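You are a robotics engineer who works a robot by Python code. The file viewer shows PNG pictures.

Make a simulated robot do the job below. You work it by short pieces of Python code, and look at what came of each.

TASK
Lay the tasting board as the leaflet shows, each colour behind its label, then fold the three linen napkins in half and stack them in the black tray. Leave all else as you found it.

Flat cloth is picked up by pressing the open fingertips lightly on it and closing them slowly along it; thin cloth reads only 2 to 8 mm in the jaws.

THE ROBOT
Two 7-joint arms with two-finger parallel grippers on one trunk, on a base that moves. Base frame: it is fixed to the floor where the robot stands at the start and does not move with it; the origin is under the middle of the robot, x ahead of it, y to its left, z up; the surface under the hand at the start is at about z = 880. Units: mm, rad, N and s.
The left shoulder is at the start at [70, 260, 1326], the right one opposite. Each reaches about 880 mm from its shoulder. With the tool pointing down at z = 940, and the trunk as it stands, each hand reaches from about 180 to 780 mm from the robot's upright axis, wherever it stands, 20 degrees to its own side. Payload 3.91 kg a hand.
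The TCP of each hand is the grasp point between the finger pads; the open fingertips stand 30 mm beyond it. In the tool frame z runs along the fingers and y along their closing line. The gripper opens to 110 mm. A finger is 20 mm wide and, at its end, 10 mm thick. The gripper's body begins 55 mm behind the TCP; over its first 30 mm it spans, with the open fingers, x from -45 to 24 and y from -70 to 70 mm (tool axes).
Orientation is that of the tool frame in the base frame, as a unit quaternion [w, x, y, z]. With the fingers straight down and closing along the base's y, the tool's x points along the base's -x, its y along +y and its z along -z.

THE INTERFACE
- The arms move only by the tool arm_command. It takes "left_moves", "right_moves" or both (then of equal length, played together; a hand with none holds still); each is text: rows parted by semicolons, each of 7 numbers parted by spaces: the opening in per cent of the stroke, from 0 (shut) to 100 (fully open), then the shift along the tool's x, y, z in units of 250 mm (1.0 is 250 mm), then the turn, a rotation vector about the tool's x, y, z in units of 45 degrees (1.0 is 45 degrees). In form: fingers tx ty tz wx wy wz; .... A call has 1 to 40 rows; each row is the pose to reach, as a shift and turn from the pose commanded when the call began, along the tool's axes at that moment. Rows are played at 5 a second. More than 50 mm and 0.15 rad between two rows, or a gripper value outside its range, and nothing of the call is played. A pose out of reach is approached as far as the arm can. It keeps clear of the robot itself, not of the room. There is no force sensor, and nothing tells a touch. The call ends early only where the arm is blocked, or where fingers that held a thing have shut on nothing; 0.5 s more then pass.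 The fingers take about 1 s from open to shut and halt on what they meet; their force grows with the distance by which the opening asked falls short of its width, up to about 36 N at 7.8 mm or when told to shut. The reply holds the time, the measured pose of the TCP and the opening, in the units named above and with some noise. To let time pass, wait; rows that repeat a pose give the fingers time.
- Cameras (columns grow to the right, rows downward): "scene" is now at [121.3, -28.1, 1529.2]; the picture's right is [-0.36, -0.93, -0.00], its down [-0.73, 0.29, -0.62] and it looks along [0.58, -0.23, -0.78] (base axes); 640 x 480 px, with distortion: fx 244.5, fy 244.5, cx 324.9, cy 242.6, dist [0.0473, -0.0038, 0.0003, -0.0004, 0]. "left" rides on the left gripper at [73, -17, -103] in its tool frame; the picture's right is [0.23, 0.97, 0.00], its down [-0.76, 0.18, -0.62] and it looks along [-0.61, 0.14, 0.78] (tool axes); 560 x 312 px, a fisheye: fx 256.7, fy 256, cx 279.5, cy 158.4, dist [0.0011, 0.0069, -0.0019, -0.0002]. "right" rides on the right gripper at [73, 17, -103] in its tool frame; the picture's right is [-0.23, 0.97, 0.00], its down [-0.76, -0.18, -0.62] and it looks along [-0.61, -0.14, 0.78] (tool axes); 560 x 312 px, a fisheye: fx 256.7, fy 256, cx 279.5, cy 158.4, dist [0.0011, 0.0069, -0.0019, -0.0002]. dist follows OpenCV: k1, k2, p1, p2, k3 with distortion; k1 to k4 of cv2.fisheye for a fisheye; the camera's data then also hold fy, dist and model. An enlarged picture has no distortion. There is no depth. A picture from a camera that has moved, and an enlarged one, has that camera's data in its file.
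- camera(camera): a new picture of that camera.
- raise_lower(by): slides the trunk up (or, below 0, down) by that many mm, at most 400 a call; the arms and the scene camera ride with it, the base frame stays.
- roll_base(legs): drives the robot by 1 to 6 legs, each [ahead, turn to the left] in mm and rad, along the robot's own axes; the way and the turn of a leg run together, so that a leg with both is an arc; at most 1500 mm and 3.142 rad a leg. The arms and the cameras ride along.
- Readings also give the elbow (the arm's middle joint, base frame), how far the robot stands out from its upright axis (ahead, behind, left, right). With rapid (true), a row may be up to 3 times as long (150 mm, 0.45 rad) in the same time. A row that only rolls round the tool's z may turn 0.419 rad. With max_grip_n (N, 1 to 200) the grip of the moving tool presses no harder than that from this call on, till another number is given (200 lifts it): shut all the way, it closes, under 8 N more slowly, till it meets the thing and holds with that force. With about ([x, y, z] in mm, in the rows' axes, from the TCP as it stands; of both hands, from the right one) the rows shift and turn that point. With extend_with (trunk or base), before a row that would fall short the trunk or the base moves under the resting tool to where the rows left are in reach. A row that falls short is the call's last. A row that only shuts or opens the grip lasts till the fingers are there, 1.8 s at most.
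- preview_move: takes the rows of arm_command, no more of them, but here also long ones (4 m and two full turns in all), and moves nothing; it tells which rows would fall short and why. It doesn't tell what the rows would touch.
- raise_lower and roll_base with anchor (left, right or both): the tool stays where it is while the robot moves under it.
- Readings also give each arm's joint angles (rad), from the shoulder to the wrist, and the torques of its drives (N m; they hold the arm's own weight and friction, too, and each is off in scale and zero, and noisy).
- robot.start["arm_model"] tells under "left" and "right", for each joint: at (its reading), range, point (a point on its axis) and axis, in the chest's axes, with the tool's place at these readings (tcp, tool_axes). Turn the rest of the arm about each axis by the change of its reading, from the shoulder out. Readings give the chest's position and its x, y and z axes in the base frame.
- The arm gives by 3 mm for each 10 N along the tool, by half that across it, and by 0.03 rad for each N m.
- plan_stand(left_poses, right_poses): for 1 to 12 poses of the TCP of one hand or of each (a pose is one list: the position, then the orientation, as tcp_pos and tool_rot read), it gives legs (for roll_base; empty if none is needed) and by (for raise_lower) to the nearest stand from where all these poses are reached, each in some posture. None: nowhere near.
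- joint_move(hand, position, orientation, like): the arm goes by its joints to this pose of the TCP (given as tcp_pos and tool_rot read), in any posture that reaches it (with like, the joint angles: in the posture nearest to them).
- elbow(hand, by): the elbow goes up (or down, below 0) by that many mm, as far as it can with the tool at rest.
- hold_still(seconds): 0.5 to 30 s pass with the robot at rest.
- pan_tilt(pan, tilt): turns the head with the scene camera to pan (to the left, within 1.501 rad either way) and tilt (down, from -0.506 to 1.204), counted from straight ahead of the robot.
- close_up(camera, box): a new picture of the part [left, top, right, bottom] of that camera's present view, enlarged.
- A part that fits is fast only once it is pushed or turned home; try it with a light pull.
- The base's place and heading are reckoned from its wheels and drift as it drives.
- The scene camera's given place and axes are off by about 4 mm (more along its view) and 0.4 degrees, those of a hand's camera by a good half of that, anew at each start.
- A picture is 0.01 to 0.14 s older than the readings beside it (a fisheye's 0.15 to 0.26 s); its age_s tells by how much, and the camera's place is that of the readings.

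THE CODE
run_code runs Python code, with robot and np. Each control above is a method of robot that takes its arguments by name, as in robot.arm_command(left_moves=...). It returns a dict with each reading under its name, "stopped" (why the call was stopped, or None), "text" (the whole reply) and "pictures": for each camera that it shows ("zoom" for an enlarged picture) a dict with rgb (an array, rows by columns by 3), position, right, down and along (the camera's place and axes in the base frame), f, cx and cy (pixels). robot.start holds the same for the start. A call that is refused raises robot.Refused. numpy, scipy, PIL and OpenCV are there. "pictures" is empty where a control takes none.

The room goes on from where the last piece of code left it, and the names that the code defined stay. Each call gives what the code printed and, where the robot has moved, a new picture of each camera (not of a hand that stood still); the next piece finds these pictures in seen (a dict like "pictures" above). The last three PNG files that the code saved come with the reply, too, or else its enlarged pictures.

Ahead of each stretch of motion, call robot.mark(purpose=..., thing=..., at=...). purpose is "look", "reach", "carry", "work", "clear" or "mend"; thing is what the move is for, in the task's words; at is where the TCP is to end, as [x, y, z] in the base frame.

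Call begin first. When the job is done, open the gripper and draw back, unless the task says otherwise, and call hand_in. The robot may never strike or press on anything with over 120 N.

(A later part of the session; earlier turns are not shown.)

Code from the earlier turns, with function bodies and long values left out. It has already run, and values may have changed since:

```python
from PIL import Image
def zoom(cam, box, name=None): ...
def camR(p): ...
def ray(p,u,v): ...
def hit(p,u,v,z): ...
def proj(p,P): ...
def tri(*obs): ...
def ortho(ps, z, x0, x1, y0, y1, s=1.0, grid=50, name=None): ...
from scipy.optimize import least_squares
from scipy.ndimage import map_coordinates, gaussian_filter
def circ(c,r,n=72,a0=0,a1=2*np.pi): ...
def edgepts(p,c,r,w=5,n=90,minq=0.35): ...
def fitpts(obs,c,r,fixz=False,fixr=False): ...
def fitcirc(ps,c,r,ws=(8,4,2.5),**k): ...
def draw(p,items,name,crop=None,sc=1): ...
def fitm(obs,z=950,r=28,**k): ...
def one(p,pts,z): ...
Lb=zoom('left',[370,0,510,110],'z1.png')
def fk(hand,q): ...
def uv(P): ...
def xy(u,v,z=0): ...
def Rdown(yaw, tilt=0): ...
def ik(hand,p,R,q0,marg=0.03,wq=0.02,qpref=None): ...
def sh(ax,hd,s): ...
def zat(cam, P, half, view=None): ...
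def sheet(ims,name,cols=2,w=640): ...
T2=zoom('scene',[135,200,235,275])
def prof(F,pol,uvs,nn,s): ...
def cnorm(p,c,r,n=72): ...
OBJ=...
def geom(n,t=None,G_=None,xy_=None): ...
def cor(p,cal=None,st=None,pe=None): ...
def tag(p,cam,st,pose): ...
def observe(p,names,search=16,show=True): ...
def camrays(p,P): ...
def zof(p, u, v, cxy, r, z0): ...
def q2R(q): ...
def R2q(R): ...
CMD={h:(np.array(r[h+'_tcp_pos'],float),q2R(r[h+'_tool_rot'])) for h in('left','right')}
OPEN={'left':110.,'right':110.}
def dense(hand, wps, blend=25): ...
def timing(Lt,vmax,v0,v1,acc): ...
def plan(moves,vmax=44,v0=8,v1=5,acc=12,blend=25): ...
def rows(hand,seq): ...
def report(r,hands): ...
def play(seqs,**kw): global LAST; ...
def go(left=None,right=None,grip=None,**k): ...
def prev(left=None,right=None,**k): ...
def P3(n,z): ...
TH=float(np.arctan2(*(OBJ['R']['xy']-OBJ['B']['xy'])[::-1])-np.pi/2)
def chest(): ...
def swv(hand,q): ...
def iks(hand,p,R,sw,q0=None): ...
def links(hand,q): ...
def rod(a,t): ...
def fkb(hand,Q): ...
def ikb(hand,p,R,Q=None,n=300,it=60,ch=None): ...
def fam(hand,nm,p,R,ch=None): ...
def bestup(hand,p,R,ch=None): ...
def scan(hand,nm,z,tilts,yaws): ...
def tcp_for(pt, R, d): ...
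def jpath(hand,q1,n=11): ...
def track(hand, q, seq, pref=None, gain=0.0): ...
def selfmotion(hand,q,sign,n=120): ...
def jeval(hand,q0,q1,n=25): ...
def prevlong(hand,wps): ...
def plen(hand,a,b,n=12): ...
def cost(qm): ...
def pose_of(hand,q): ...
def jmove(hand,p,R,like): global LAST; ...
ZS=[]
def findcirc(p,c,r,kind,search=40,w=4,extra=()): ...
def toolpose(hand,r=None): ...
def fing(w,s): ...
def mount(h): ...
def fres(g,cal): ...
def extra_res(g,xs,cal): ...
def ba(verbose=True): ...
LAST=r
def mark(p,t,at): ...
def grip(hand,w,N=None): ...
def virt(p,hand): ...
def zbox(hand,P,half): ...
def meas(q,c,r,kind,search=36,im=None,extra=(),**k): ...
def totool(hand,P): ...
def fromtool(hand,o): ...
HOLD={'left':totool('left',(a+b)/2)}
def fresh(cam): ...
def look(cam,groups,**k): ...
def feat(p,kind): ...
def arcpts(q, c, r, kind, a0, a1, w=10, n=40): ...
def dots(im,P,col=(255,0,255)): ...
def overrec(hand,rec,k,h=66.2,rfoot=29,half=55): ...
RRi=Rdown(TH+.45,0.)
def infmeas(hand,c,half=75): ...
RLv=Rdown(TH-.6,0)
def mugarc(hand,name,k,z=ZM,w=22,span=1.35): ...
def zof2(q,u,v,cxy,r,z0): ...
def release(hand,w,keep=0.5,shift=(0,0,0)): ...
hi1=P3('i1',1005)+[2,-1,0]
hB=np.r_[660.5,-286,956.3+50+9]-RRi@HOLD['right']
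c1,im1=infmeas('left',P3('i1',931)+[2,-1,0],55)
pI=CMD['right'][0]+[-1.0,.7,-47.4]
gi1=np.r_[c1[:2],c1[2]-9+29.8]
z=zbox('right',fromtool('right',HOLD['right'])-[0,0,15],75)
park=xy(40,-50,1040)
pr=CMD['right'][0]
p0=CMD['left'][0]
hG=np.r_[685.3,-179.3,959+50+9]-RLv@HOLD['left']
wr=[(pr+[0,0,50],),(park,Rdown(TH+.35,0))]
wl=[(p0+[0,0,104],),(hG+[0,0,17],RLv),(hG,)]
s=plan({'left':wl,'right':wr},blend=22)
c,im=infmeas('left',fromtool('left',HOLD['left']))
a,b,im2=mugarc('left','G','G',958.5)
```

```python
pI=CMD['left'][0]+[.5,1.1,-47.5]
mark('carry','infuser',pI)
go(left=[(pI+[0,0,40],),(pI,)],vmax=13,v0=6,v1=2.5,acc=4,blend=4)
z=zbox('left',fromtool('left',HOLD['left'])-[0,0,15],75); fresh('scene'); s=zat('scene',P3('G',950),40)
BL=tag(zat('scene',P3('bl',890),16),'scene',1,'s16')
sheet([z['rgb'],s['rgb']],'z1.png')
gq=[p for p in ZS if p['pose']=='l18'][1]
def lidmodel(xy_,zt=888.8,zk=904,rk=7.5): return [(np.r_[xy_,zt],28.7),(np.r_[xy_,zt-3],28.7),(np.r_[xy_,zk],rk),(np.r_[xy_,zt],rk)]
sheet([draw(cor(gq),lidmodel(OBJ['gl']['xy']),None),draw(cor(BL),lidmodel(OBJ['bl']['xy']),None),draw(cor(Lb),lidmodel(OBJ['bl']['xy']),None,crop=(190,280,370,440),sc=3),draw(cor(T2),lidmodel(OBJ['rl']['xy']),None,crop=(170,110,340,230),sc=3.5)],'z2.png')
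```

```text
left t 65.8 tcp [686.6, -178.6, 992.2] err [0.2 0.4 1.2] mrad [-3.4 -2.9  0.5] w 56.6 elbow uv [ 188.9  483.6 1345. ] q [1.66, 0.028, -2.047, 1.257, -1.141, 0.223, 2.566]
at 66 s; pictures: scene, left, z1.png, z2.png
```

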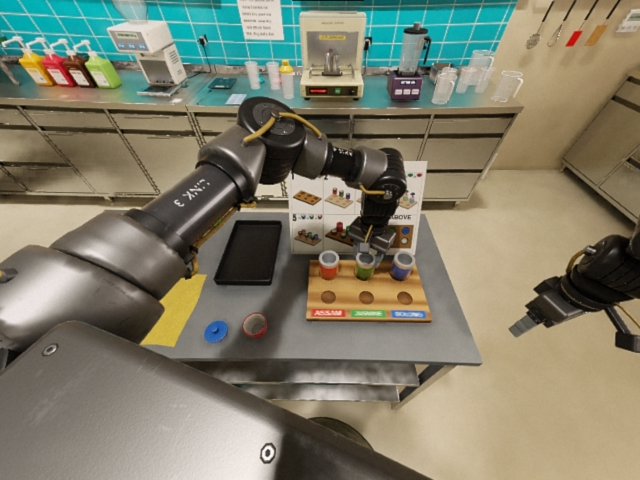

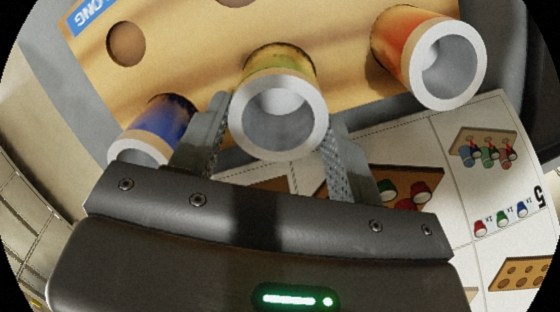

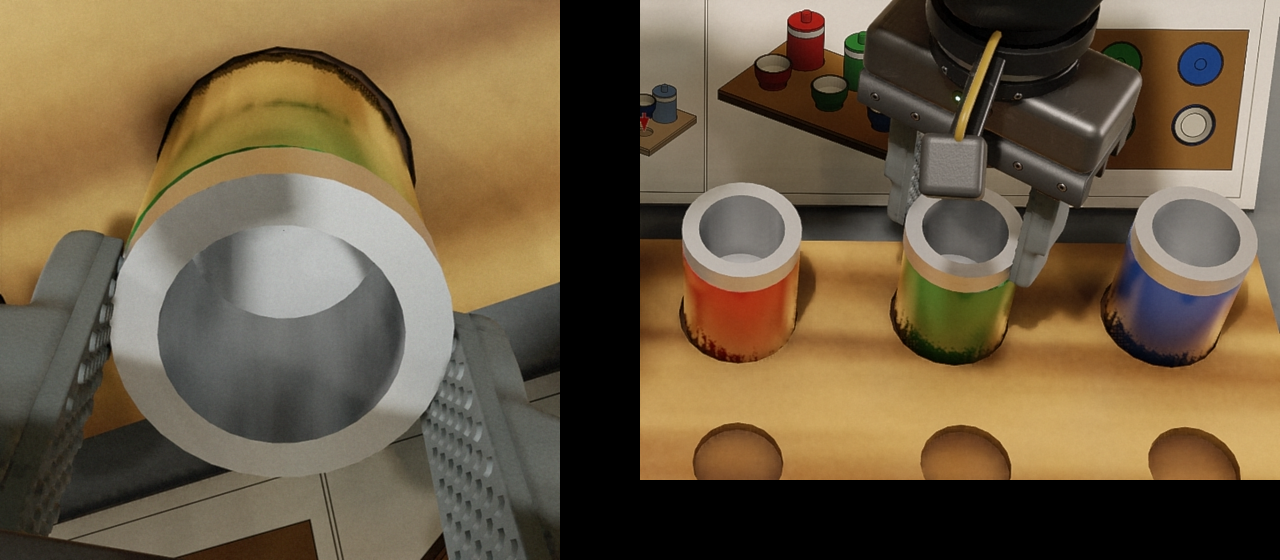

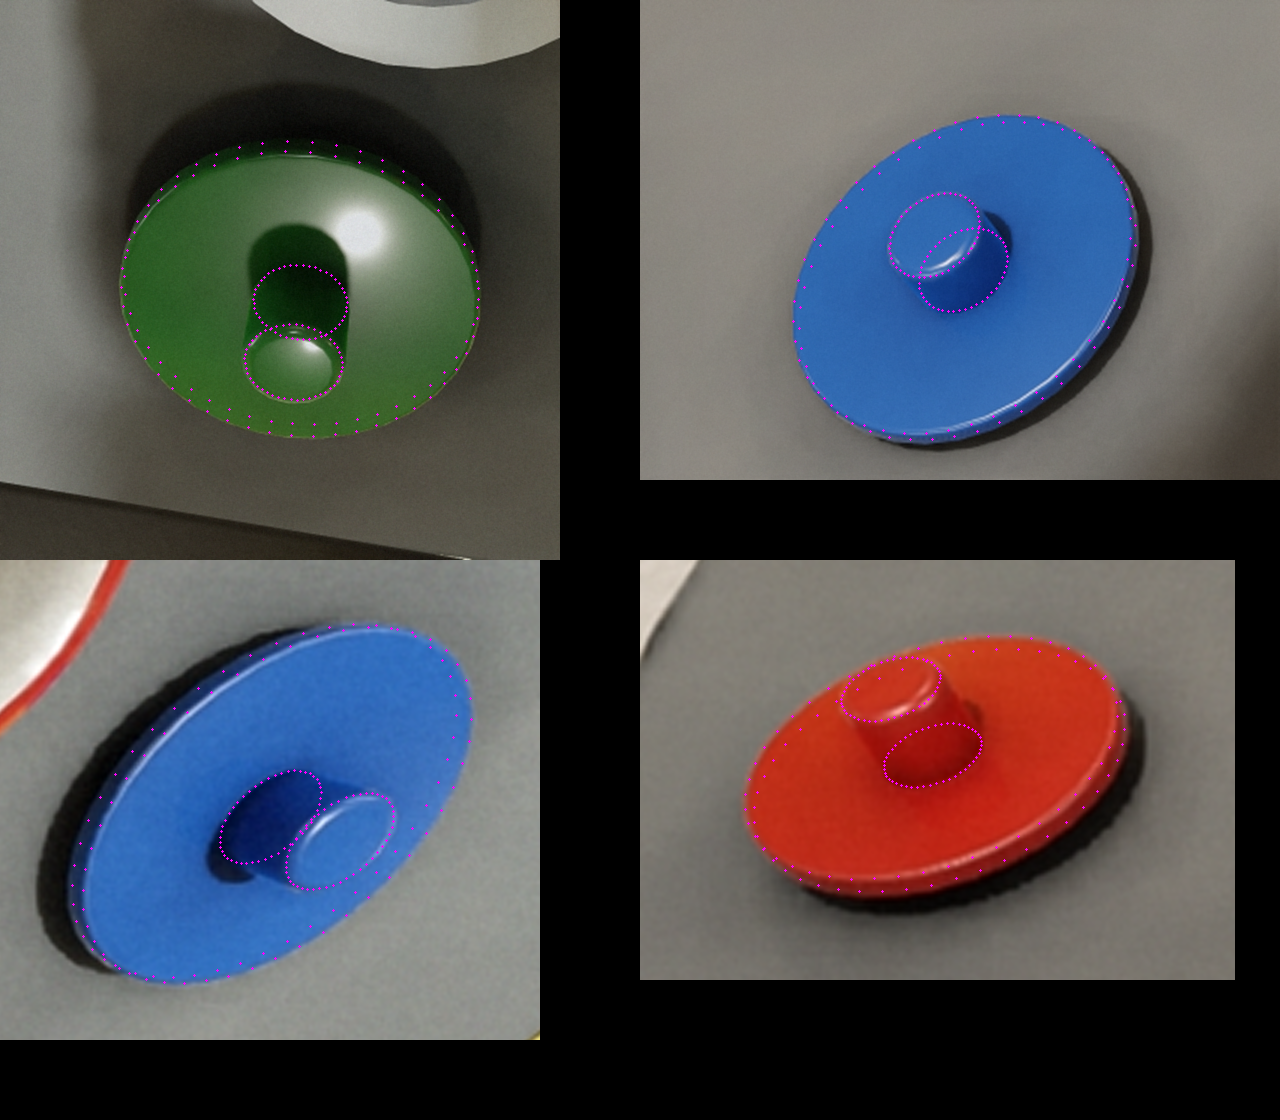

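```python
RLl=Rdown(TH-.85,.2)
print(bestup('left',P3('bl',922),RLl),bestup('left',P3('B',1008),RLl))
mark('clear','infuser',CMD['left'][0]+[0,0,40])
release('left',76,keep=.3)
p0=CMD['left'][0]
def lidgrasp(xy_,ztop,R,clear=1.7):
    t=np.arccos(-R[2,2]); tip=np.r_[xy_,ztop+clear+9.5*np.sin(t)]   # middle of the fingertips' edge
    return tcp_for(tip+[0,0,4],R,29.8-4/np.cos(t))
gl_=lidgrasp(OBJ['bl']['xy']+[2,-1.5],889.5,RLl); hl=gl_+[0,0,50]
wl=[(p0+[0,0,45],None,76),(xy(120,560,1020),RLl,45),(hl,None,36)]
prev(left=wl+[(gl_,)])
mark('reach','blue lid',hl)
go(left=wl,blend=40)
def lidmeas(hand,c,k,half=60):
    q=zbox(hand,np.array(c)+[0,0,4],half); im=q['rgb'].copy(); c=np.array(c,float)
    # far half: top edge of the disc; near half: its lower edge
    P=findcirc(q,c-[0,0,2],28.7,'out'+k,36); f=fitpts([(q,P)],c-[0,0,2],28.7,fixz=True)[0]+[0,0,2]
    Pf=arcpts(q,f,28.6,'out'+k,np.pi-1.45,np.pi+1.45,w=9); Pn=arcpts(q,f-[0,0,3.5],28.8,'out'+k,-1.45,1.45,w=9); dots(im,Pf); dots(im,Pn,(255,255,0))
    Df=np.array([ray(q,*u)[1] for u in Pf]); Dn=np.array([ray(q,*u)[1] for u in Pn])
    def res(x):
        o=[]
        for D,dz,r in((Df,-.3,28.7),(Dn,-3.3,28.8)):
            H=q['position']+D*((x[2]+dz-q['position'][2])/D[:,2])[:,None]; o.append(np.hypot(H[:,0]-x[0],H[:,1]-x[1])-r)
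        return np.concatenate(o)
    s=least_squares(res,f,loss='cauchy',f_scale=.3); s2=least_squares(lambda x:res(np.r_[x,c[2]]),f[:2],loss='cauchy',f_scale=.3)
    print('lid',s.x,round(float(np.median(abs(s.fun))),2),'fixed z',s2.x,'guess',c)
    for cc,r in((s.x+[0,0,15],7.7),(s.x,7.7)): dots(im,proj(q,circ(cc,r,24)),(0,255,255))
    return s.x,im
c,im=lidmeas('left',np.r_[OBJ['bl']['xy']+[2,-1.5],889.5],'B'); Image.fromarray(im).save('z1.png')
```

```text
(array([ 1.5,  1.3, -2.4,  2.4, -0.7, -0.7,  1.8]), np.float64(0.09400447889403107)) (array([ 1.6, -0.1, -1.8,  1. , -1.2, -0. ,  2.2]), np.float64(0.2570283744091447))
left t 66.5 tcp [686.5, -179.1, 991.8] err [ 0.1 -0.1 -0.1] mrad [-0.8 -1.8  0.5] w 75.6 elbow uv [ 188.9  483.6 1345. ] q [1.66, 0.028, -2.047, 1.257, -1.141, 0.223, 2.566]
16 rows: left hand would fall short: row 11, 12, 13, 14 (row 11: joint 3, 4 at its end (1 is at the shoulder); short by 30.0 mm and 0.0 rad; another posture of the arm reaches the last pose; with extend_with the robot looks for a place from which the rows are in reach)
left t 69.6 tcp [613.7, 147.6, 1011.6] err [  26.1 -113.7   39.3] mrad [0.  2.9 3.4] w 42.4 elbow uv [ 170.2  784.3 1416. ] q [1.997, 0.801, -2.557, 2.512, -0.777, -0.475, 2.461]
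lid [599.6 254.8 888.5] 0.59 fixed z [599.3 255.1] guess [590.1 256.9 889.5]
at 70 s; pictures: scene, left, z1.png
```

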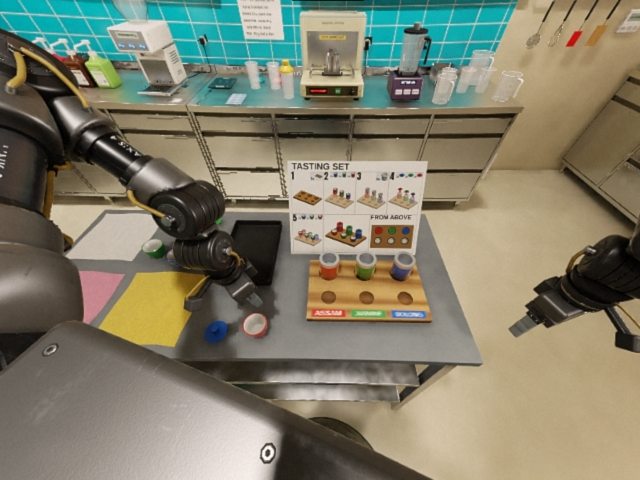

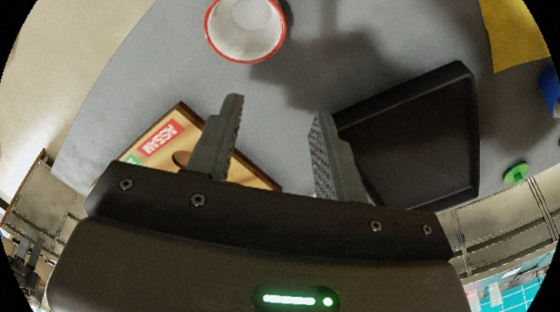

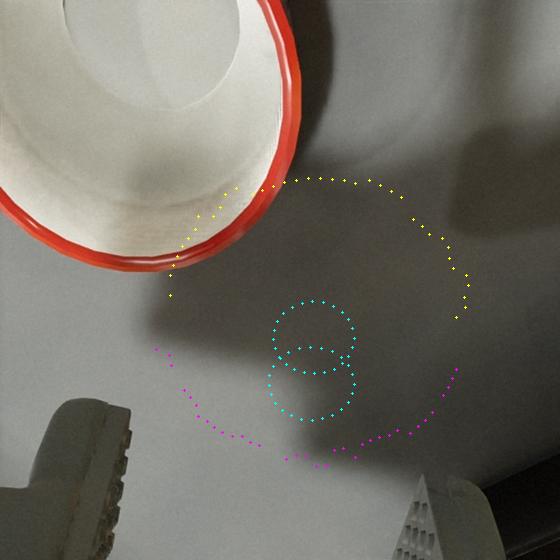

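```python
print(LAST['text'])
def resync(h): CMD[h]=toolpose(h); OPEN[h]=LAST[h+'_width']
Rk=CMD['left'][1]; resync('left'); CMD['left']=(CMD['left'][0],Rk)
def go(left=None,right=None,grip=None,**k):
    mv={h:w for h,w in(('left',left),('right',right)) if w}; s=plan(mv,**k)
    t=robot.preview_move(**{h+'_moves':rows(h,x) for h,x in s.items()})['text']
    if 'every row is in reach' not in t: raise RuntimeError(t)
    return play(s,**({'max_grip_n':grip} if grip else {}))
c0,C0=chest()
for dz in(0,50,100):
    for t in(0,.2):
        print('trunk',dz,'tilt',t,' | '.join('yaw %.1f: '%y+' '.join('%5.2f'%bestup('left',P3('bl',z),Rdown(TH+y,t),ch=(c0+[0,0,dz],C0))[1] for z in(922,950,975)) for y in(-.85,-1.4,-1.9)))
    ch=(c0+[0,0,dz],C0)
    print('   B',[round(bestup('left',P3('B',1008),Rdown(TH-.85,t),ch=ch)[1],2) for t in(0,.1,.2)],'rl',[round(bestup('left',P3('rl',920),Rdown(TH+.4,t),ch=ch)[1],2) for t in(.35,.45,.55,.65)],'gl',[round(bestup('left',P3('gl',920),Rdown(TH+.25,t),ch=ch)[1],2) for t in(.35,.45,.55)],
      'gc',[round(bestup('left',P3('gc',940),Rdown(TH+.3,t),ch=ch)[1],2) for t in(0,.15)],'rc',[round(bestup('left',P3('rc',z),Rdown(TH-.85,0),ch=ch)[1],2) for z in(940,990)],'b',[round(bestup('left',P3('b',952),Rdown(TH-.7,t),ch=ch)[1],2) for t in(0,.15)])
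```

```text
time: 69.6
left_tcp_pos: [613.7, 147.6, 1011.6]
left_tool_rot: [0.085, 0.501, 0.86, -0.051]
left_width: 42.4
left_joint angles: [1.997, 0.801, -2.557, 2.512, -0.777, -0.475, 2.461]
left_joint torques: [13.63, -5.18, 6.36, 0.73, 0.13, -0.31, 0.44]
left_elbow: [711.0, 341.0, 1416.0]
left hand out of reach, approached as far as the arm can: row 11 (row 11: joint 3, 4 at its end (1 is at the shoulder); short by 21.0 mm and 0.0 rad)
right_tcp_pos: [410.3, -448.3, 1040.5]
right_tool_rot: [0.001, -0.071, 0.997, 0.001]
right_width: 76.4
right_joint angles: [1.798, 0.75, -2.009, 1.944, -1.246, 0.054, 2.049]
right_joint torques: [19.03, -2.83, 7.65, -0.08, 0.01, 0.04, -0.17]
right_elbow: [208.0, -545.0, 1380.0]
left joints allow a turn about the tool's z of: [5.411, -0.524]
trunk travel left (down, up): [-836.0, 104.0]
robot x, y, heading: [159.8, 67.4, -0.546]
stands out: [540.0, 280.0, 600.0, 580.0]
chest position: [157.5, 67.9, 1325.7]
chest axes: [[0.8547, -0.5191, -0.0002], [0.5191, 0.8547, 0.0], [0.0002, -0.0002, 1.0]]
head pan, tilt: [0.349, 0.852]
trunk 0 tilt 0 yaw -0.8:  0.12  0.05 -0.00 | yaw -1.4:  0.12  0.05 -0.00 | yaw -1.9:  0.12  0.05 -0.00
trunk 0 tilt 0.2 yaw -0.8:  0.09  0.02 -1.00 | yaw -1.4:  0.15  0.08  0.02 | yaw -1.9:  0.19  0.13  0.07
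   B [np.float64(0.03), np.float64(0.16), np.float64(0.26)] rl [np.float64(0.16), np.float64(0.36), np.float64(0.51), np.float64(0.62)] gl [np.float64(0.35), np.float64(0.51), np.float64(0.64)] gc [np.float64(0.41), np.float64(0.52)] rc [np.float64(0.09), -1] b [np.float64(0.13), np.float64(0.22)]
trunk 50 tilt 0 yaw -0.8:  0.26  0.18  0.11 | yaw -1.4:  0.26  0.18  0.11 | yaw -1.9:  0.26  0.18  0.11
trunk 50 tilt 0.2 yaw -0.8:  0.23  0.15  0.09 | yaw -1.4:  0.27  0.20  0.14 | yaw -1.9:  0.32  0.25  0.18
   B [np.float64(0.0), np.float64(0.12), np.float64(0.24)] rl [-1, np.float64(0.15), np.float64(0.33), np.float64(0.45)] gl [np.float64(0.15), np.float64(0.35), np.float64(0.49)] gc [np.float64(0.41), np.float64(0.62)] rc [np.float64(0.22), np.float64(0.09)] b [np.float64(0.1), np.float64(0.21)]
trunk 100 tilt 0 yaw -0.8:  0.40  0.32  0.25 | yaw -1.4:  0.40  0.32  0.25 | yaw -1.9:  0.40  0.32  0.25
trunk 100 tilt 0.2 yaw -0.8:  0.37  0.29  0.22 | yaw -1.4:  0.41  0.33  0.27 | yaw -1.9:  0.46  0.38  0.31
   B [-1, np.float64(0.06), np.float64(0.21)] rl [-1, -1, -1, np.float64(0.13)] gl [-1, np.float64(-0.04), np.float64(0.25)] gc [np.float64(0.27), np.float64(0.55)] rc [np.float64(0.37), np.float64(0.22)] b [np.float64(0.04), np.float64(0.2)]
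at 70 s; pictures: none, as the robot has not moved
```

```python
mark('mend','blue lid',hl)
r=robot.raise_lower(by=50,anchor='left'); LAST=r; print(r['text'])
resync('left'); resync('right')
wl=[(xy(85,640,990),RLl,38),(hl,None,36)]
mark('reach','blue lid',hl)
go(left=wl,blend=30)
c,im=lidmeas('left',np.r_[OBJ['bl']['xy']+[2,-1.5],889.5],'B'); Image.fromarray(im).save('z1.png')
```

```text
time: 71.1
left_tcp_pos: [613.6, 147.1, 1011.5]
left_tool_rot: [0.085, 0.501, 0.86, -0.05]
left_width: 42.4
left_joint angles: [1.822, 0.799, -2.553, 2.419, -0.702, -0.572, 2.354]
left_joint torques: [15.06, -2.88, 5.86, 1.92, 0.19, -0.3, 0.43]
left_elbow: [721.0, 334.0, 1419.0]
right_tcp_pos: [410.7, -448.7, 1090.5]
right_tool_rot: [0.001, -0.071, 0.998, 0.001]
right_width: 76.4
right_joint angles: [1.799, 0.75, -2.009, 1.943, -1.246, 0.056, 2.047]
right_joint torques: [19.62, -2.14, 7.79, 0.2, -0.04, 0.13, -0.15]
right_elbow: [208.0, -545.0, 1430.0]
trunk travel left (down, up): [-886.0, 54.0]
robot x, y, heading: [159.8, 67.4, -0.546]
stands out: [540.0, 280.0, 600.0, 580.0]
chest position: [157.6, 67.9, 1375.1]
chest axes: [[0.8546, -0.5192, -0.0003], [0.5192, 0.8546, 0.0], [0.0002, -0.0002, 1.0]]
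head pan, tilt: [0.349, 0.852]
left t 73.2 tcp [587.4, 260.8, 972.3] err [-0.2 -0.5  0. ] mrad [1.8 1.7 0.9] w 35.6 elbow uv [  47.7  938.2 1341. ] q [1.403, 1.372, -2.192, 2.423, -0.782, -0.646, 1.813]
lid [589.5 258.4 890. ] 0.14 fixed z [589.7 258.2] guess [590.1 256.9 889.5]
at 73 s; pictures: scene, right, left, z1.png
```

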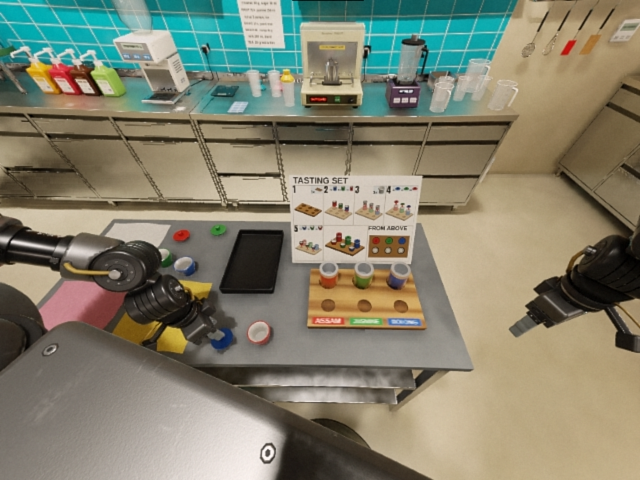

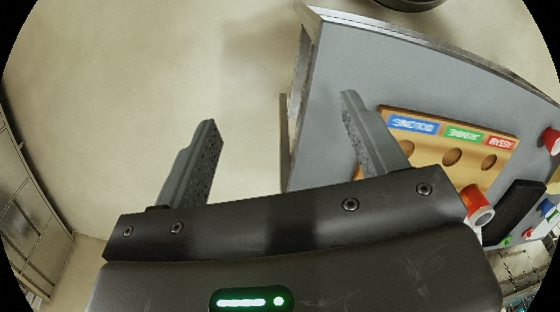

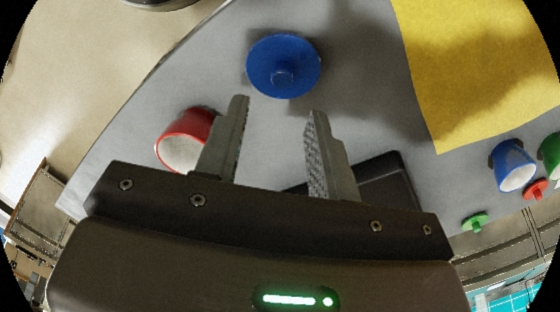

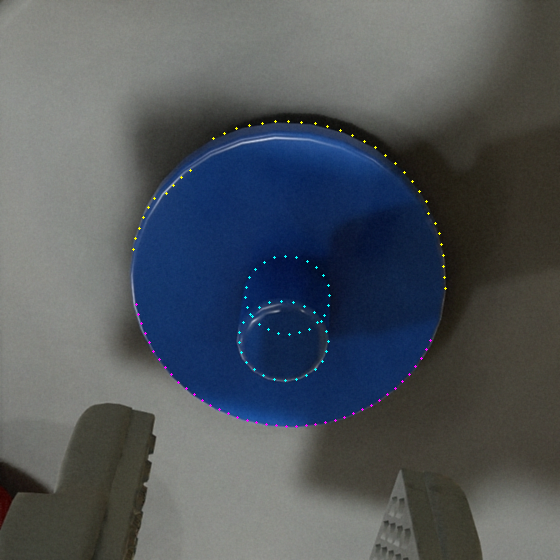

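```python
def chk(hand,wps,**k):
    s=plan({hand:wps},**k); t=robot.preview_move(**{hand+'_moves':rows(hand,s[hand])})['text']; print(t); return 'every row' in t
gl_=lidgrasp(c[:2],889.7,CMD['left'][1])
mark('reach','blue lid',gl_)
go(left=[(gl_,None,34)],vmax=22)
grip('left',0,12)
c,im0=lidmeas('left',c,'B',80); HOLD['left']=totool('left',c); print(HOLD['left'])
assert 12<LAST['left_width']<18
p0=CMD['left'][0]; Rc=Rdown(TH-.85,.2)
hB=np.r_[662,-286,974.5+16]-Rc@HOLD['left']
mark('carry','blue lid',hB)
go(left=[(p0+[0,0,50],),(xy(165,590,1015),Rc),(xy(235,380,1040),),(hB+[0,0,14],),(hB,)],blend=35)
c,im=lidmeas('left',fromtool('left',HOLD['left']),'B',80)
q=zbox('left',P3('B',970),70); im2=draw(q,[(np.r_[662,-286,970.5],29.1),(np.r_[662,-286,970.5],20.9)],None)
sheet([im0,im,im2],'z1.png',cols=3)
```

```text
left t 74.4 tcp [587.2, 262.3, 922.5] err [ 0.2 -0.6  0. ] mrad [2.8 3.4 0.8] w 35.6 elbow uv [  53.2  931.2 1314. ] q [1.171, 1.323, -2.129, 2.292, -0.572, -0.677, 1.642]
left t 76.4 tcp [587.4, 262.5, 922.7] err [ 0.4 -0.4  0.2] mrad [2.8 3.7 3.5] w 14.8 elbow uv [  53.2  931.2 1314. ] q [1.171, 1.323, -2.128, 2.292, -0.574, -0.675, 1.644]
lid [592.7 255.1 884.8] 0.47 fixed z [591.2 257.7] guess [589.5 258.4 890. ]
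[-1.9  1.2 38.8]
left t 80.5 tcp [655.5, -278.6, 1028.7] err [-0.8 -0.4  0.6] mrad [ 1.1 -0.4 -3.4] w 14.7 elbow uv [ 159.9  427.4 1352. ] q [1.534, -0.134, -1.885, 1.031, -1.131, -0.002, 2.253]
lid [ 662.1 -286.8  989.7] 0.24 fixed z [ 661.9 -286.3] guess [ 662.  -286.   990.5]
at 80 s; pictures: scene, left, z1.png
```

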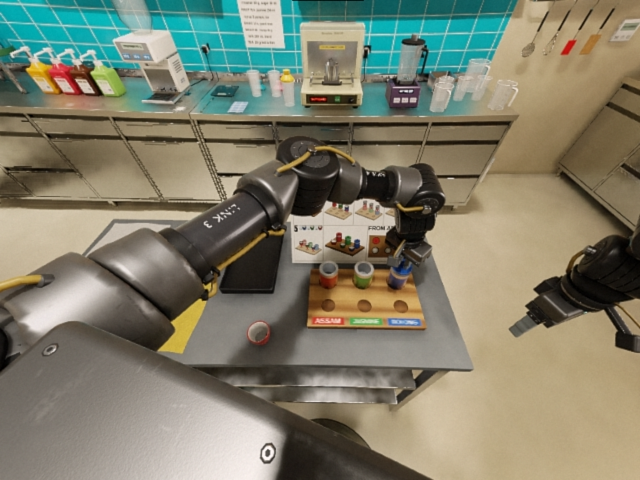

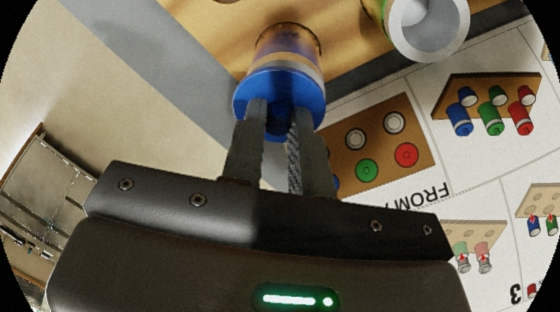

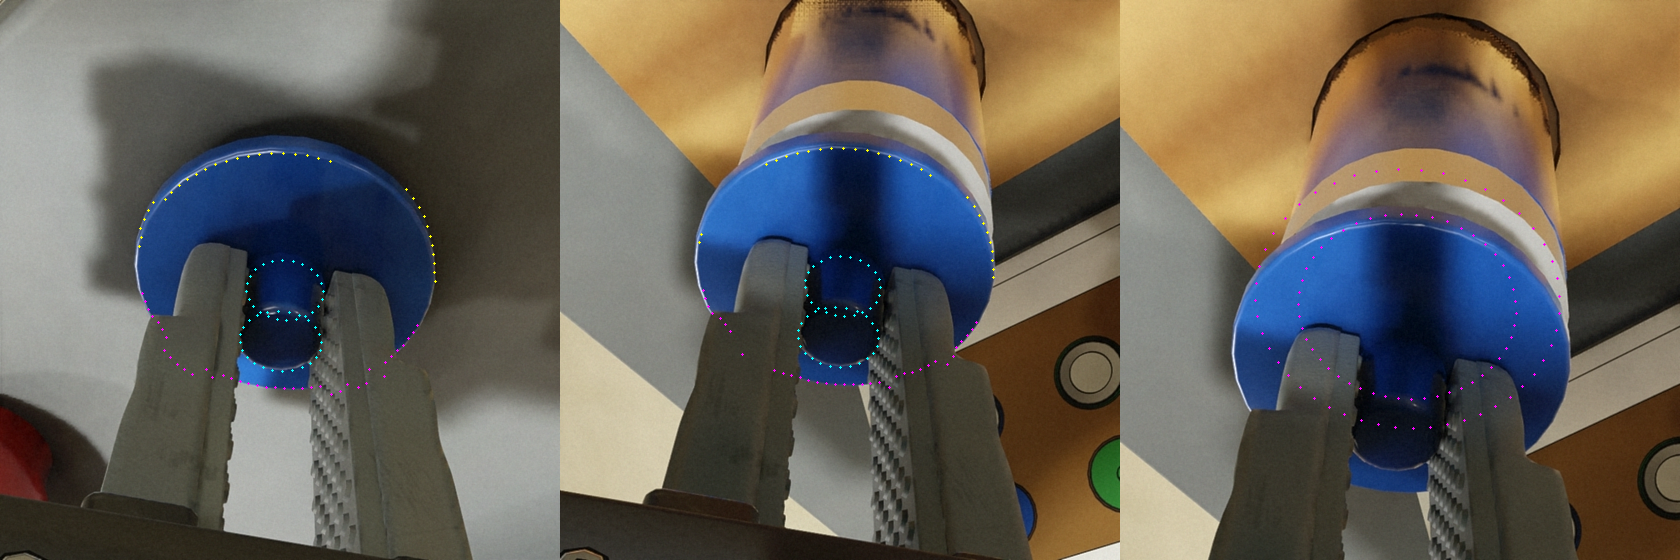

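```python
def lidhand(hand,c,k):
    q=zbox(hand,c,75); im=q['rgb'].copy(); c=np.array(c,float)
    Pn=arcpts(q,c-[0,0,3.5],28.8,'out'+k,-1.5,1.5,w=8); Pf=arcpts(q,c-[0,0,.3],28.7,'out'+k,np.pi-.2,np.pi+.2,w=12,n=10); dots(im,Pf); dots(im,Pn,(255,255,0))
    Df=np.array([ray(q,*u)[1] for u in Pf]); Dn=np.array([ray(q,*u)[1] for u in Pn])
    def res(x):
        o=[]
        for D,dz,r in((Df,-.3,28.7),(Dn,-3.3,28.8)):
            H=q['position']+D*((x[2]+dz-q['position'][2])/D[:,2])[:,None]; o.append(np.hypot(H[:,0]-x[0],H[:,1]-x[1])-r)
        return np.concatenate(o+[[.3*(x[2]-c[2])]])
    s=least_squares(res,c,loss='cauchy',f_scale=.3); print('lid in hand',s.x,round(float(np.median(abs(s.fun))),2),'guess',c)
    for cc,r in((s.x+[0,0,15],7.7),(s.x,28.7)): dots(im,proj(q,circ(cc,r,30)),(0,255,255))
    return s.x,im
def infarc(hand,c,w=16,span=1.0):
    c=np.array(c,float); q=zbox(hand,c,65); im=q['rgb'].copy(); F,_=feat(q,'any'); best=None
    Fs=gaussian_filter(F,(1.2,1.2,0)); gy,gx=np.gradient(Fs,axis=(0,1)); az=np.arctan2(*(q['position']-c)[[1,0]])
    def score(x):
        s=0
        for dz in(0,-11.7):
            cc=np.r_[x[:2],x[2]+dz]; u=proj(q,circ(cc,29.1,40,az-span,az+span)); t=np.gradient(u,axis=0); t/=np.linalg.norm(t,axis=1)[:,None]
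            g=np.stack([map_coordinates(gx[...,j],u.T[::-1],order=1)*t[:,1]-map_coordinates(gy[...,j],u.T[::-1],order=1)*t[:,0] for j in range(3)],1)
            s+=np.sqrt(np.linalg.norm(g,axis=1)).sum()
        return s
    cand=[(score(c+[dx,dy,0]),dx,dy) for dx in np.arange(-5,5.1,.4) for dy in np.arange(-5,5.1,.4)]; _,dx,dy=max(cand); f=c+[dx,dy,0]
    Pt=arcpts(q,f,29.1,'any',-span,span,w=3); Pl=arcpts(q,f-[0,0,11.7],29.1,'any',-span,span,w=3); dots(im,Pt); dots(im,Pl,(255,255,0))
    a=fitpts([(q,Pt)],f,29.1,fixz=True,fixr=True); b=fitpts([(q,Pl)],f-[0,0,11.7],29.1,fixz=True,fixr=True)
    print('collar top',a[0],round(a[2],2),'lower',b[0],round(b[2],2),'guess',c); return (a[0]+b[0]+[0,0,11.7])/2,im
HOLD['left']=Rc.T@(np.array([589.5,258.4,890])-p0); print(HOLD['left'])
cl,im=lidhand('left',fromtool('left',HOLD['left']),'B')
print('green collar'); cg,im3=infmeas('left',[686,-178,970.5],55)
ci,im2=infarc('left',[662,-286,970.5])
sheet([im,im2,im3],'z1.png',cols=3)
```

```text
[ 1.4 -0.  32.9]
lid in hand [ 658.2 -282.   995.6] 0.15 guess [ 658.8 -282.7  995.7]
green collar
  n 67 free z [ 687.8 -177.1  969.5] 0.07 fixed z [ 687.2 -177.3  970.5] 0.2 guess [ 686.  -178.   970.5]
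  n 58 free z [ 687.5 -177.2  969.8] 0.05 fixed z [ 687.7 -177.1  969.5] 0.05 guess [ 687.8 -177.1  969.5]
collar top [ 664.9 -286.2  970.5] 0.04 lower [ 664.9 -286.3  958.8] 0.08 guess [ 662.  -286.   970.5]
at 80 s; pictures: z1.png
```

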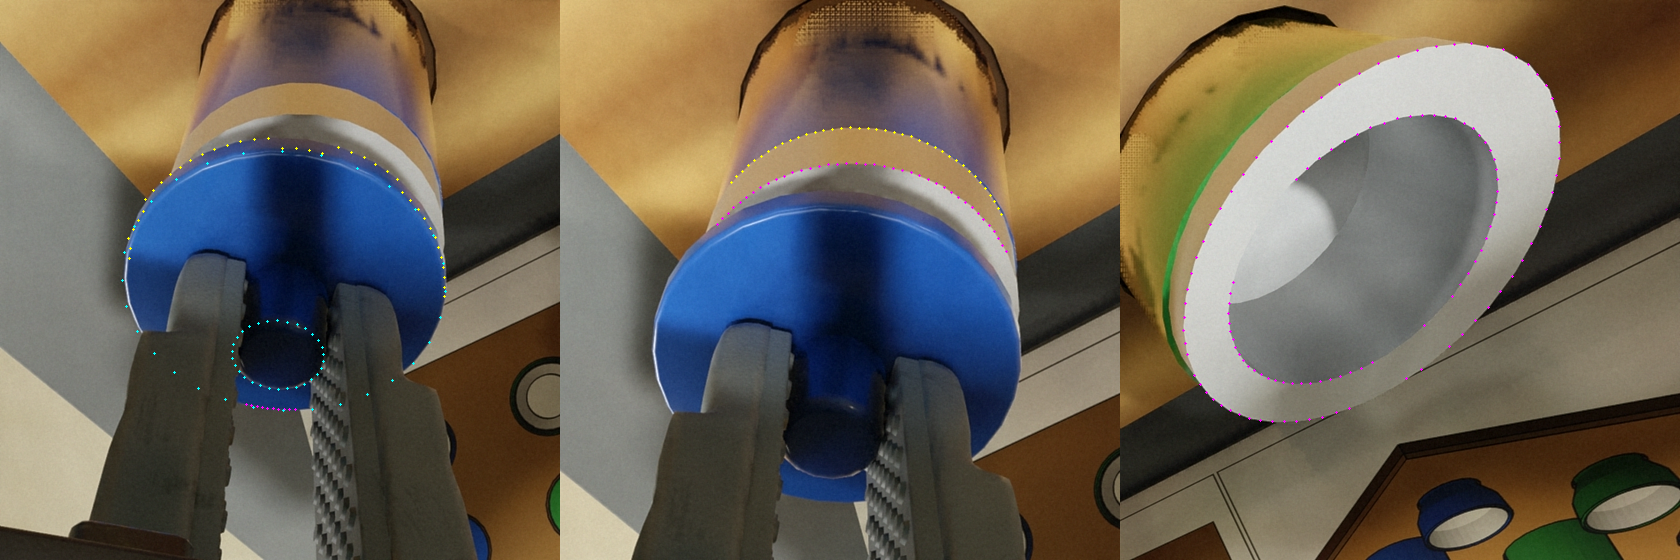

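```python
pL=CMD['left'][0]+[6.2,-3.7,-22.6]
mark('carry','blue lid',pL)
go(left=[(pL+[0,0,13],),(pL,)],vmax=8,v0=5,v1=2.5,acc=3,blend=3)
z=zbox('left',fromtool('left',HOLD['left'])-[0,0,15],75); fresh('scene'); s=zat('scene',P3('B',960),22); sheet([z['rgb'],s['rgb']],'z1.png')
```

```text
left t 81.7 tcp [661.7, -282.6, 1009.2] err [-0.8 -0.7  3.7] mrad [-0.9 -3.9 -3.2] w 14.7 elbow uv [ 154.3  420.1 1337. ] q [1.494, -0.159, -1.911, 0.942, -1.096, 0.007, 2.201]
at 82 s; pictures: scene, left, z1.png
```

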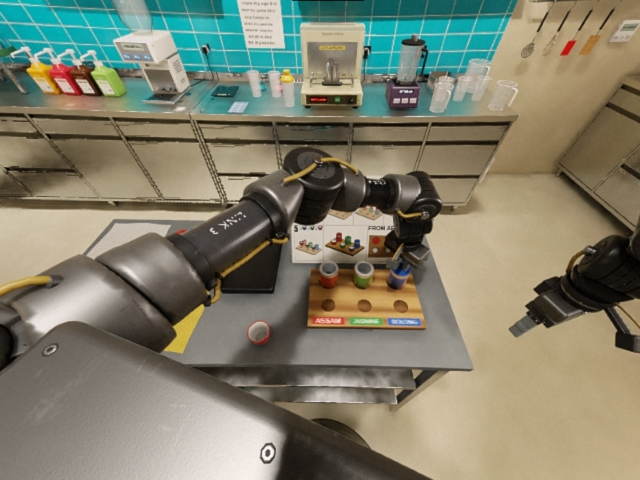

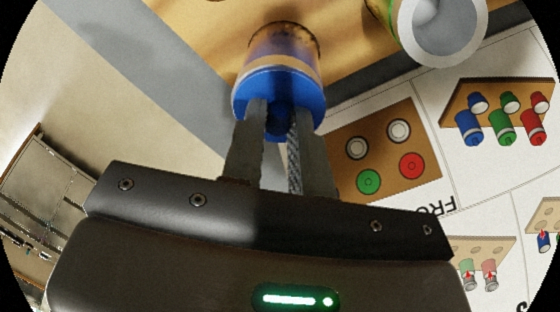

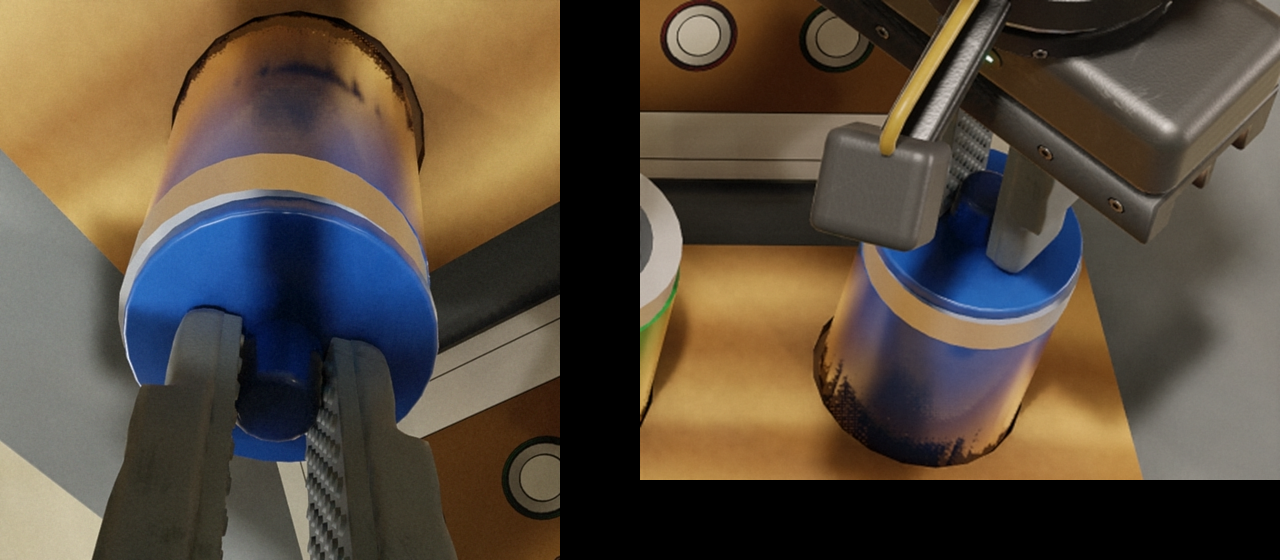

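```python
mark('clear','blue lid',CMD['left'][0]+[0,0,40])
release('left',36,keep=.6,shift=(-1.1,.7,0))
p0=CMD['left'][0]; RLg=Rdown(TH+.25,.42)
gl_=lidgrasp(OBJ['gl']['xy']+[1.5,1],890.5,RLg); hl=gl_+[0,0,45]
mark('reach','green lid',hl)
go(left=[(p0+[0,0,42],),(xy(275,520,1045),Rdown(TH-.4,.3)),(hl+[0,0,18],RLg),(hl,)],blend=35)
def lidmeas(hand,c,k,half=60):
    q=zbox(hand,np.array(c)+[0,0,4],half); im=q['rgb'].copy(); c=np.array(c,float)
    P=findcirc(q,c-[0,0,2],29.3,'out'+k,36); f=fitpts([(q,P)],c-[0,0,2],29.3,fixz=True)[0]+[0,0,2]
    Pf=arcpts(q,f,28.7,'out'+k,np.pi-1.45,np.pi+1.45,w=14); Pn=arcpts(q,f-[0,0,3.5],28.8,'out'+k,-1.45,1.45,w=10); dots(im,Pf); dots(im,Pn,(255,255,0))
    Df=np.array([ray(q,*u)[1] for u in Pf]); Dn=np.array([ray(q,*u)[1] for u in Pn])
    def res(x):
        o=[]
        for D,dz,r in((Df,-.3,28.7),(Dn,-3.3,28.8)):
            H=q['position']+D*((x[2]+dz-q['position'][2])/D[:,2])[:,None]; o.append(np.hypot(H[:,0]-x[0],H[:,1]-x[1])-r)
        return np.concatenate(o)
    s=least_squares(res,f,loss='cauchy',f_scale=.3); s2=least_squares(lambda x:res(np.r_[x,c[2]]),f[:2],loss='cauchy',f_scale=.3)
    print('lid',s.x,round(float(np.median(abs(s.fun))),2),'fixed z',s2.x,'guess',c)
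    for cc,r in((s.x+[0,0,15],7.7),(s.x,7.7)): dots(im,proj(q,circ(cc,r,24)),(0,255,255))
    return s.x,im
c,im=lidmeas('left',np.r_[OBJ['gl']['xy']+[1.5,1],890.5],'G'); fresh('scene'); s=zat('scene',P3('G',960),40); sheet([im,s['rgb']],'z1.png')
```

```text
left t 82.4 tcp [660.5, -282.3, 1009.1] err [-0.9 -1.1  0.5] mrad [ 1.4  4.  -3.8] w 35.7 elbow uv [ 154.3  420.1 1337. ] q [1.494, -0.157, -1.906, 0.948, -1.101, 0.012, 2.203]
left t 86.9 tcp [1024.2, 304.7, 967.2] err [ 0.5 -1.2 -1.1] mrad [ 2.6  2.9 -6. ] w 35.7 elbow uv [ 166.5  801.9 1309. ] q [1.353, 0.892, -1.918, 0.81, -0.745, 0.0, 2.196]
lid [1034.1  309.5  888.1] 0.09 fixed z [1031.6  309. ] guess [1034.   306.3  890.5]
at 87 s; pictures: scene, left, z1.png
```

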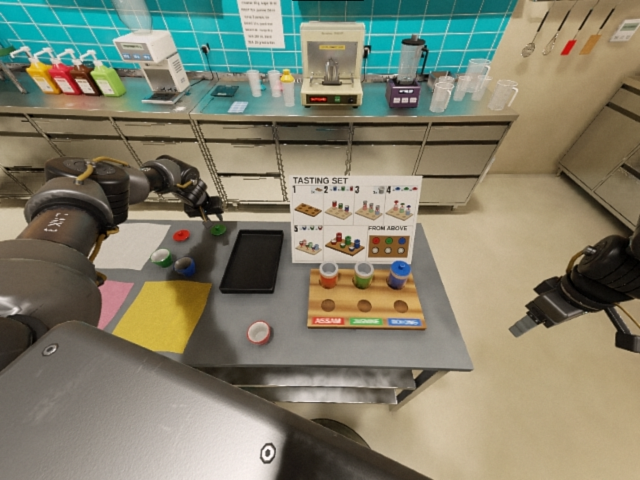

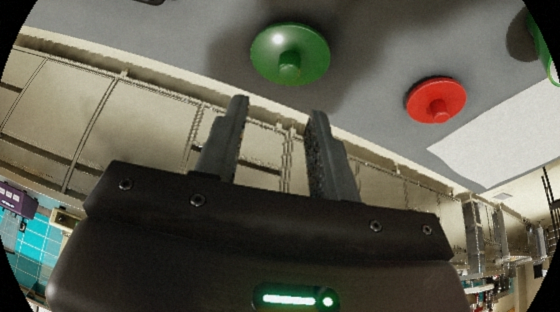

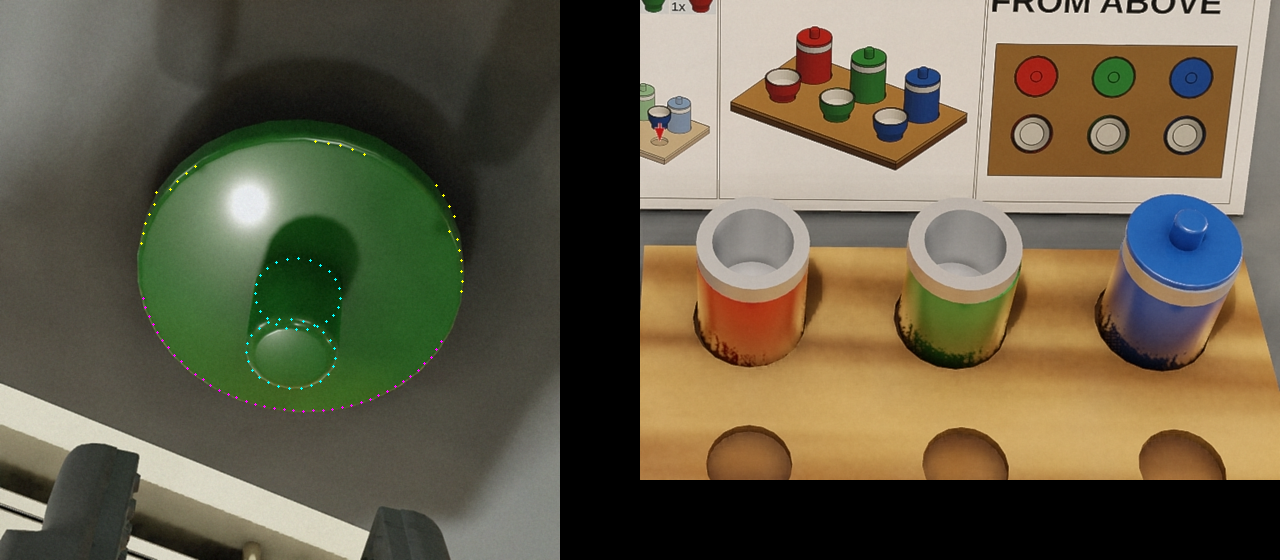

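```python
c=np.array([1032.4,309.1,890.])
gl_=lidgrasp(c[:2],c[2],RLg,1.5)
mark('reach','green lid',gl_)
go(left=[(gl_,None,34)],vmax=22)
grip('left',0,12)
assert 12<LAST['left_width']<18
c,im0=lidhand('left',c,'G'); HOLD['left']=totool('left',c); print(HOLD['left'])
p0=CMD['left'][0]; Rc=Rdown(TH-.6,.42)
hG=np.r_[687.3,-177.3,975+15]-Rc@HOLD['left']
mark('carry','green lid',hG)
go(left=[(p0+[0,0,55],),(xy(280,540,1035),Rdown(TH-.3,.42)),(hG+[0,0,14],Rc),(hG,)],blend=35)
cl,im=lidhand('left',fromtool('left',HOLD['left']),'G')
ci,im2=infarc('left',[687.3,-177.3,970.5])
print('red collar'); cr,im3=infmeas('left',[708,-71,970.5],55)
sheet([im0,im,im2,im3],'z1.png',cols=2)
```

```text
left t 88.1 tcp [1021.9, 307.0, 924.1] err [-0.1 -1.7  1.5] mrad [ 4.3 -1.  -3.6] w 35.8 elbow uv [ 167.5  782.7 1276. ] q [1.239, 0.827, -1.901, 0.675, -0.663, 0.045, 2.178]
left t 90.2 tcp [1021.8, 306.9, 924.0] err [-0.2 -1.8  1.4] mrad [ 0.6 -1.1  3.8] w 14.8 elbow uv [ 167.5  782.7 1275. ] q [1.236, 0.827, -1.894, 0.672, -0.665, 0.045, 2.182]
lid in hand [1032.3  309.1  889.6] 0.05 guess [1032.4  309.1  890. ]
[ 4.1  0.  34.3]
left t 94.5 tcp [679.3, -170.7, 1023.2] err [-0.9 -0.8  0.2] mrad [ 1.7  2.7 -2.6] w 14.8 elbow uv [ 209.1  557.4 1338. ] q [1.491, 0.237, -1.833, 1.658, -1.112, -0.478, 2.67]
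lid in hand [ 688.9 -178.7  987.5] 0.17 guess [ 687.3 -177.3  990. ]
collar top [ 688.5 -178.1  970.5] 0.02 lower [ 688.4 -177.9  958.8] 0.05 guess [ 687.3 -177.3  970.5]
red collar
  n 65 free z [708.8 -71.2 971.9] 0.12 fixed z [710.3 -70.9 970.5] 0.28 guess [708.  -71.  970.5]
  n 67 free z [708.7 -71.3 972. ] 0.09 fixed z [708.8 -71.2 971.9] 0.09 guess [708.8 -71.2 971.9]
at 95 s; pictures: scene, left, z1.png
```

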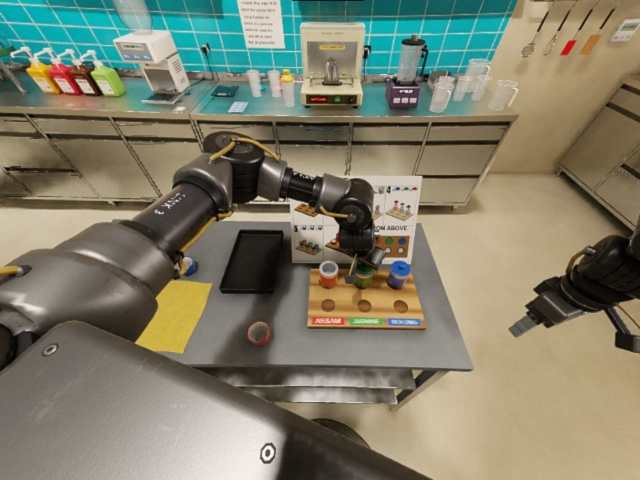

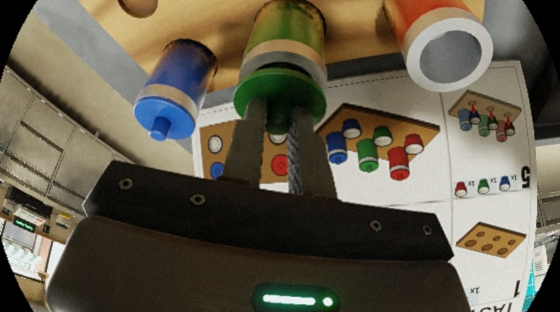

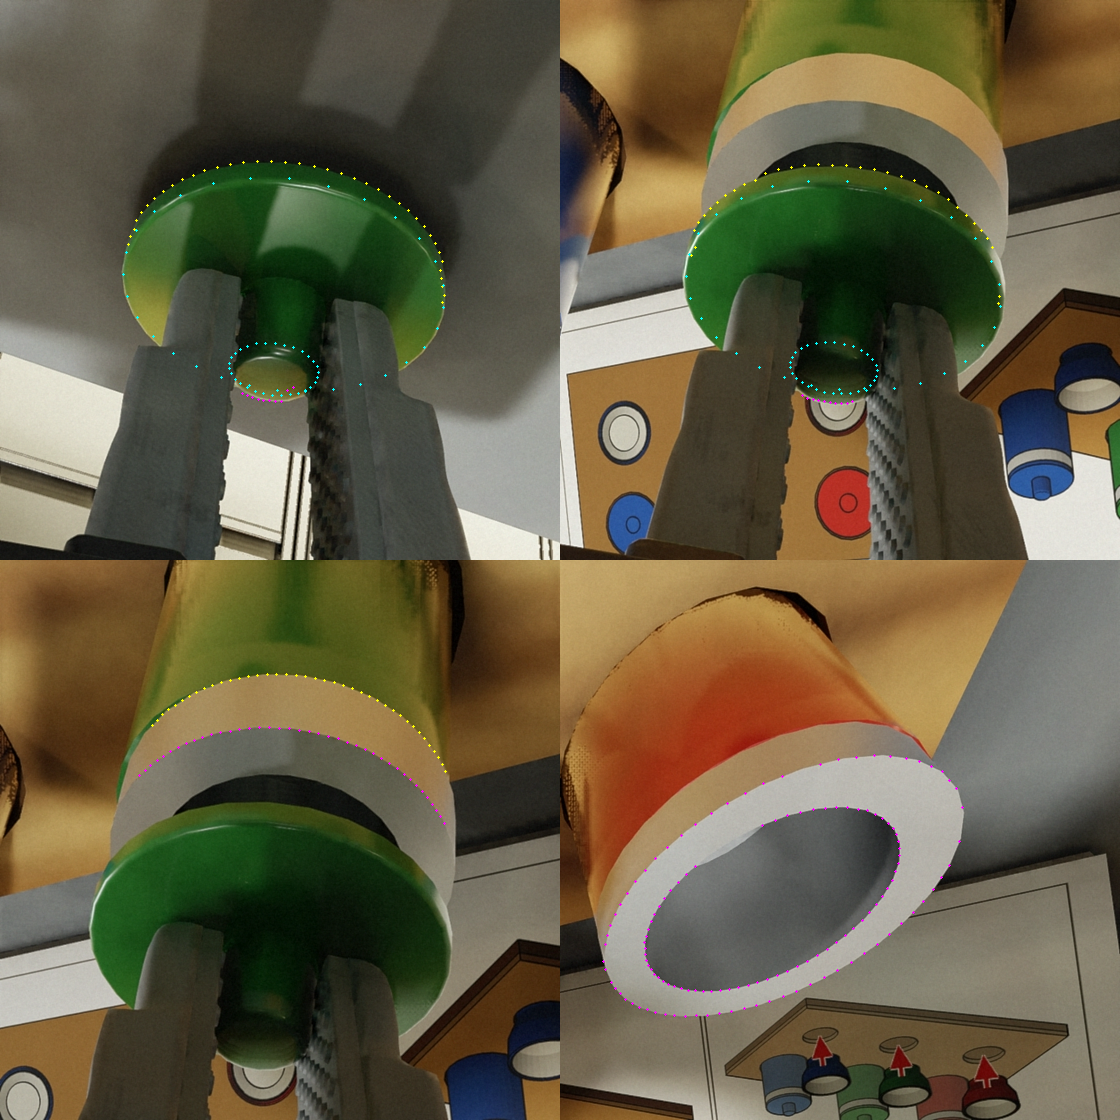

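```python
pL=CMD['left'][0]+[-.1,.3,-14.8]
mark('carry','green lid',pL)
go(left=[(pL,)],vmax=7,v0=5,v1=2.5,acc=3)
z=zbox('left',fromtool('left',HOLD['left'])-[0,0,15],75); fresh('scene'); s=zat('scene',P3('G',960),22); sheet([z['rgb'],s['rgb']],'z1.png')
```

```text
left t 95.5 tcp [679.2, -170.3, 1008.6] err [-0.9 -0.7  0.4] mrad [3.3 2.5 0.4] w 14.8 elbow uv [ 208.1  557.2 1327. ] q [1.463, 0.236, -1.841, 1.637, -1.086, -0.497, 2.646]
at 96 s; pictures: scene, left, z1.png
```

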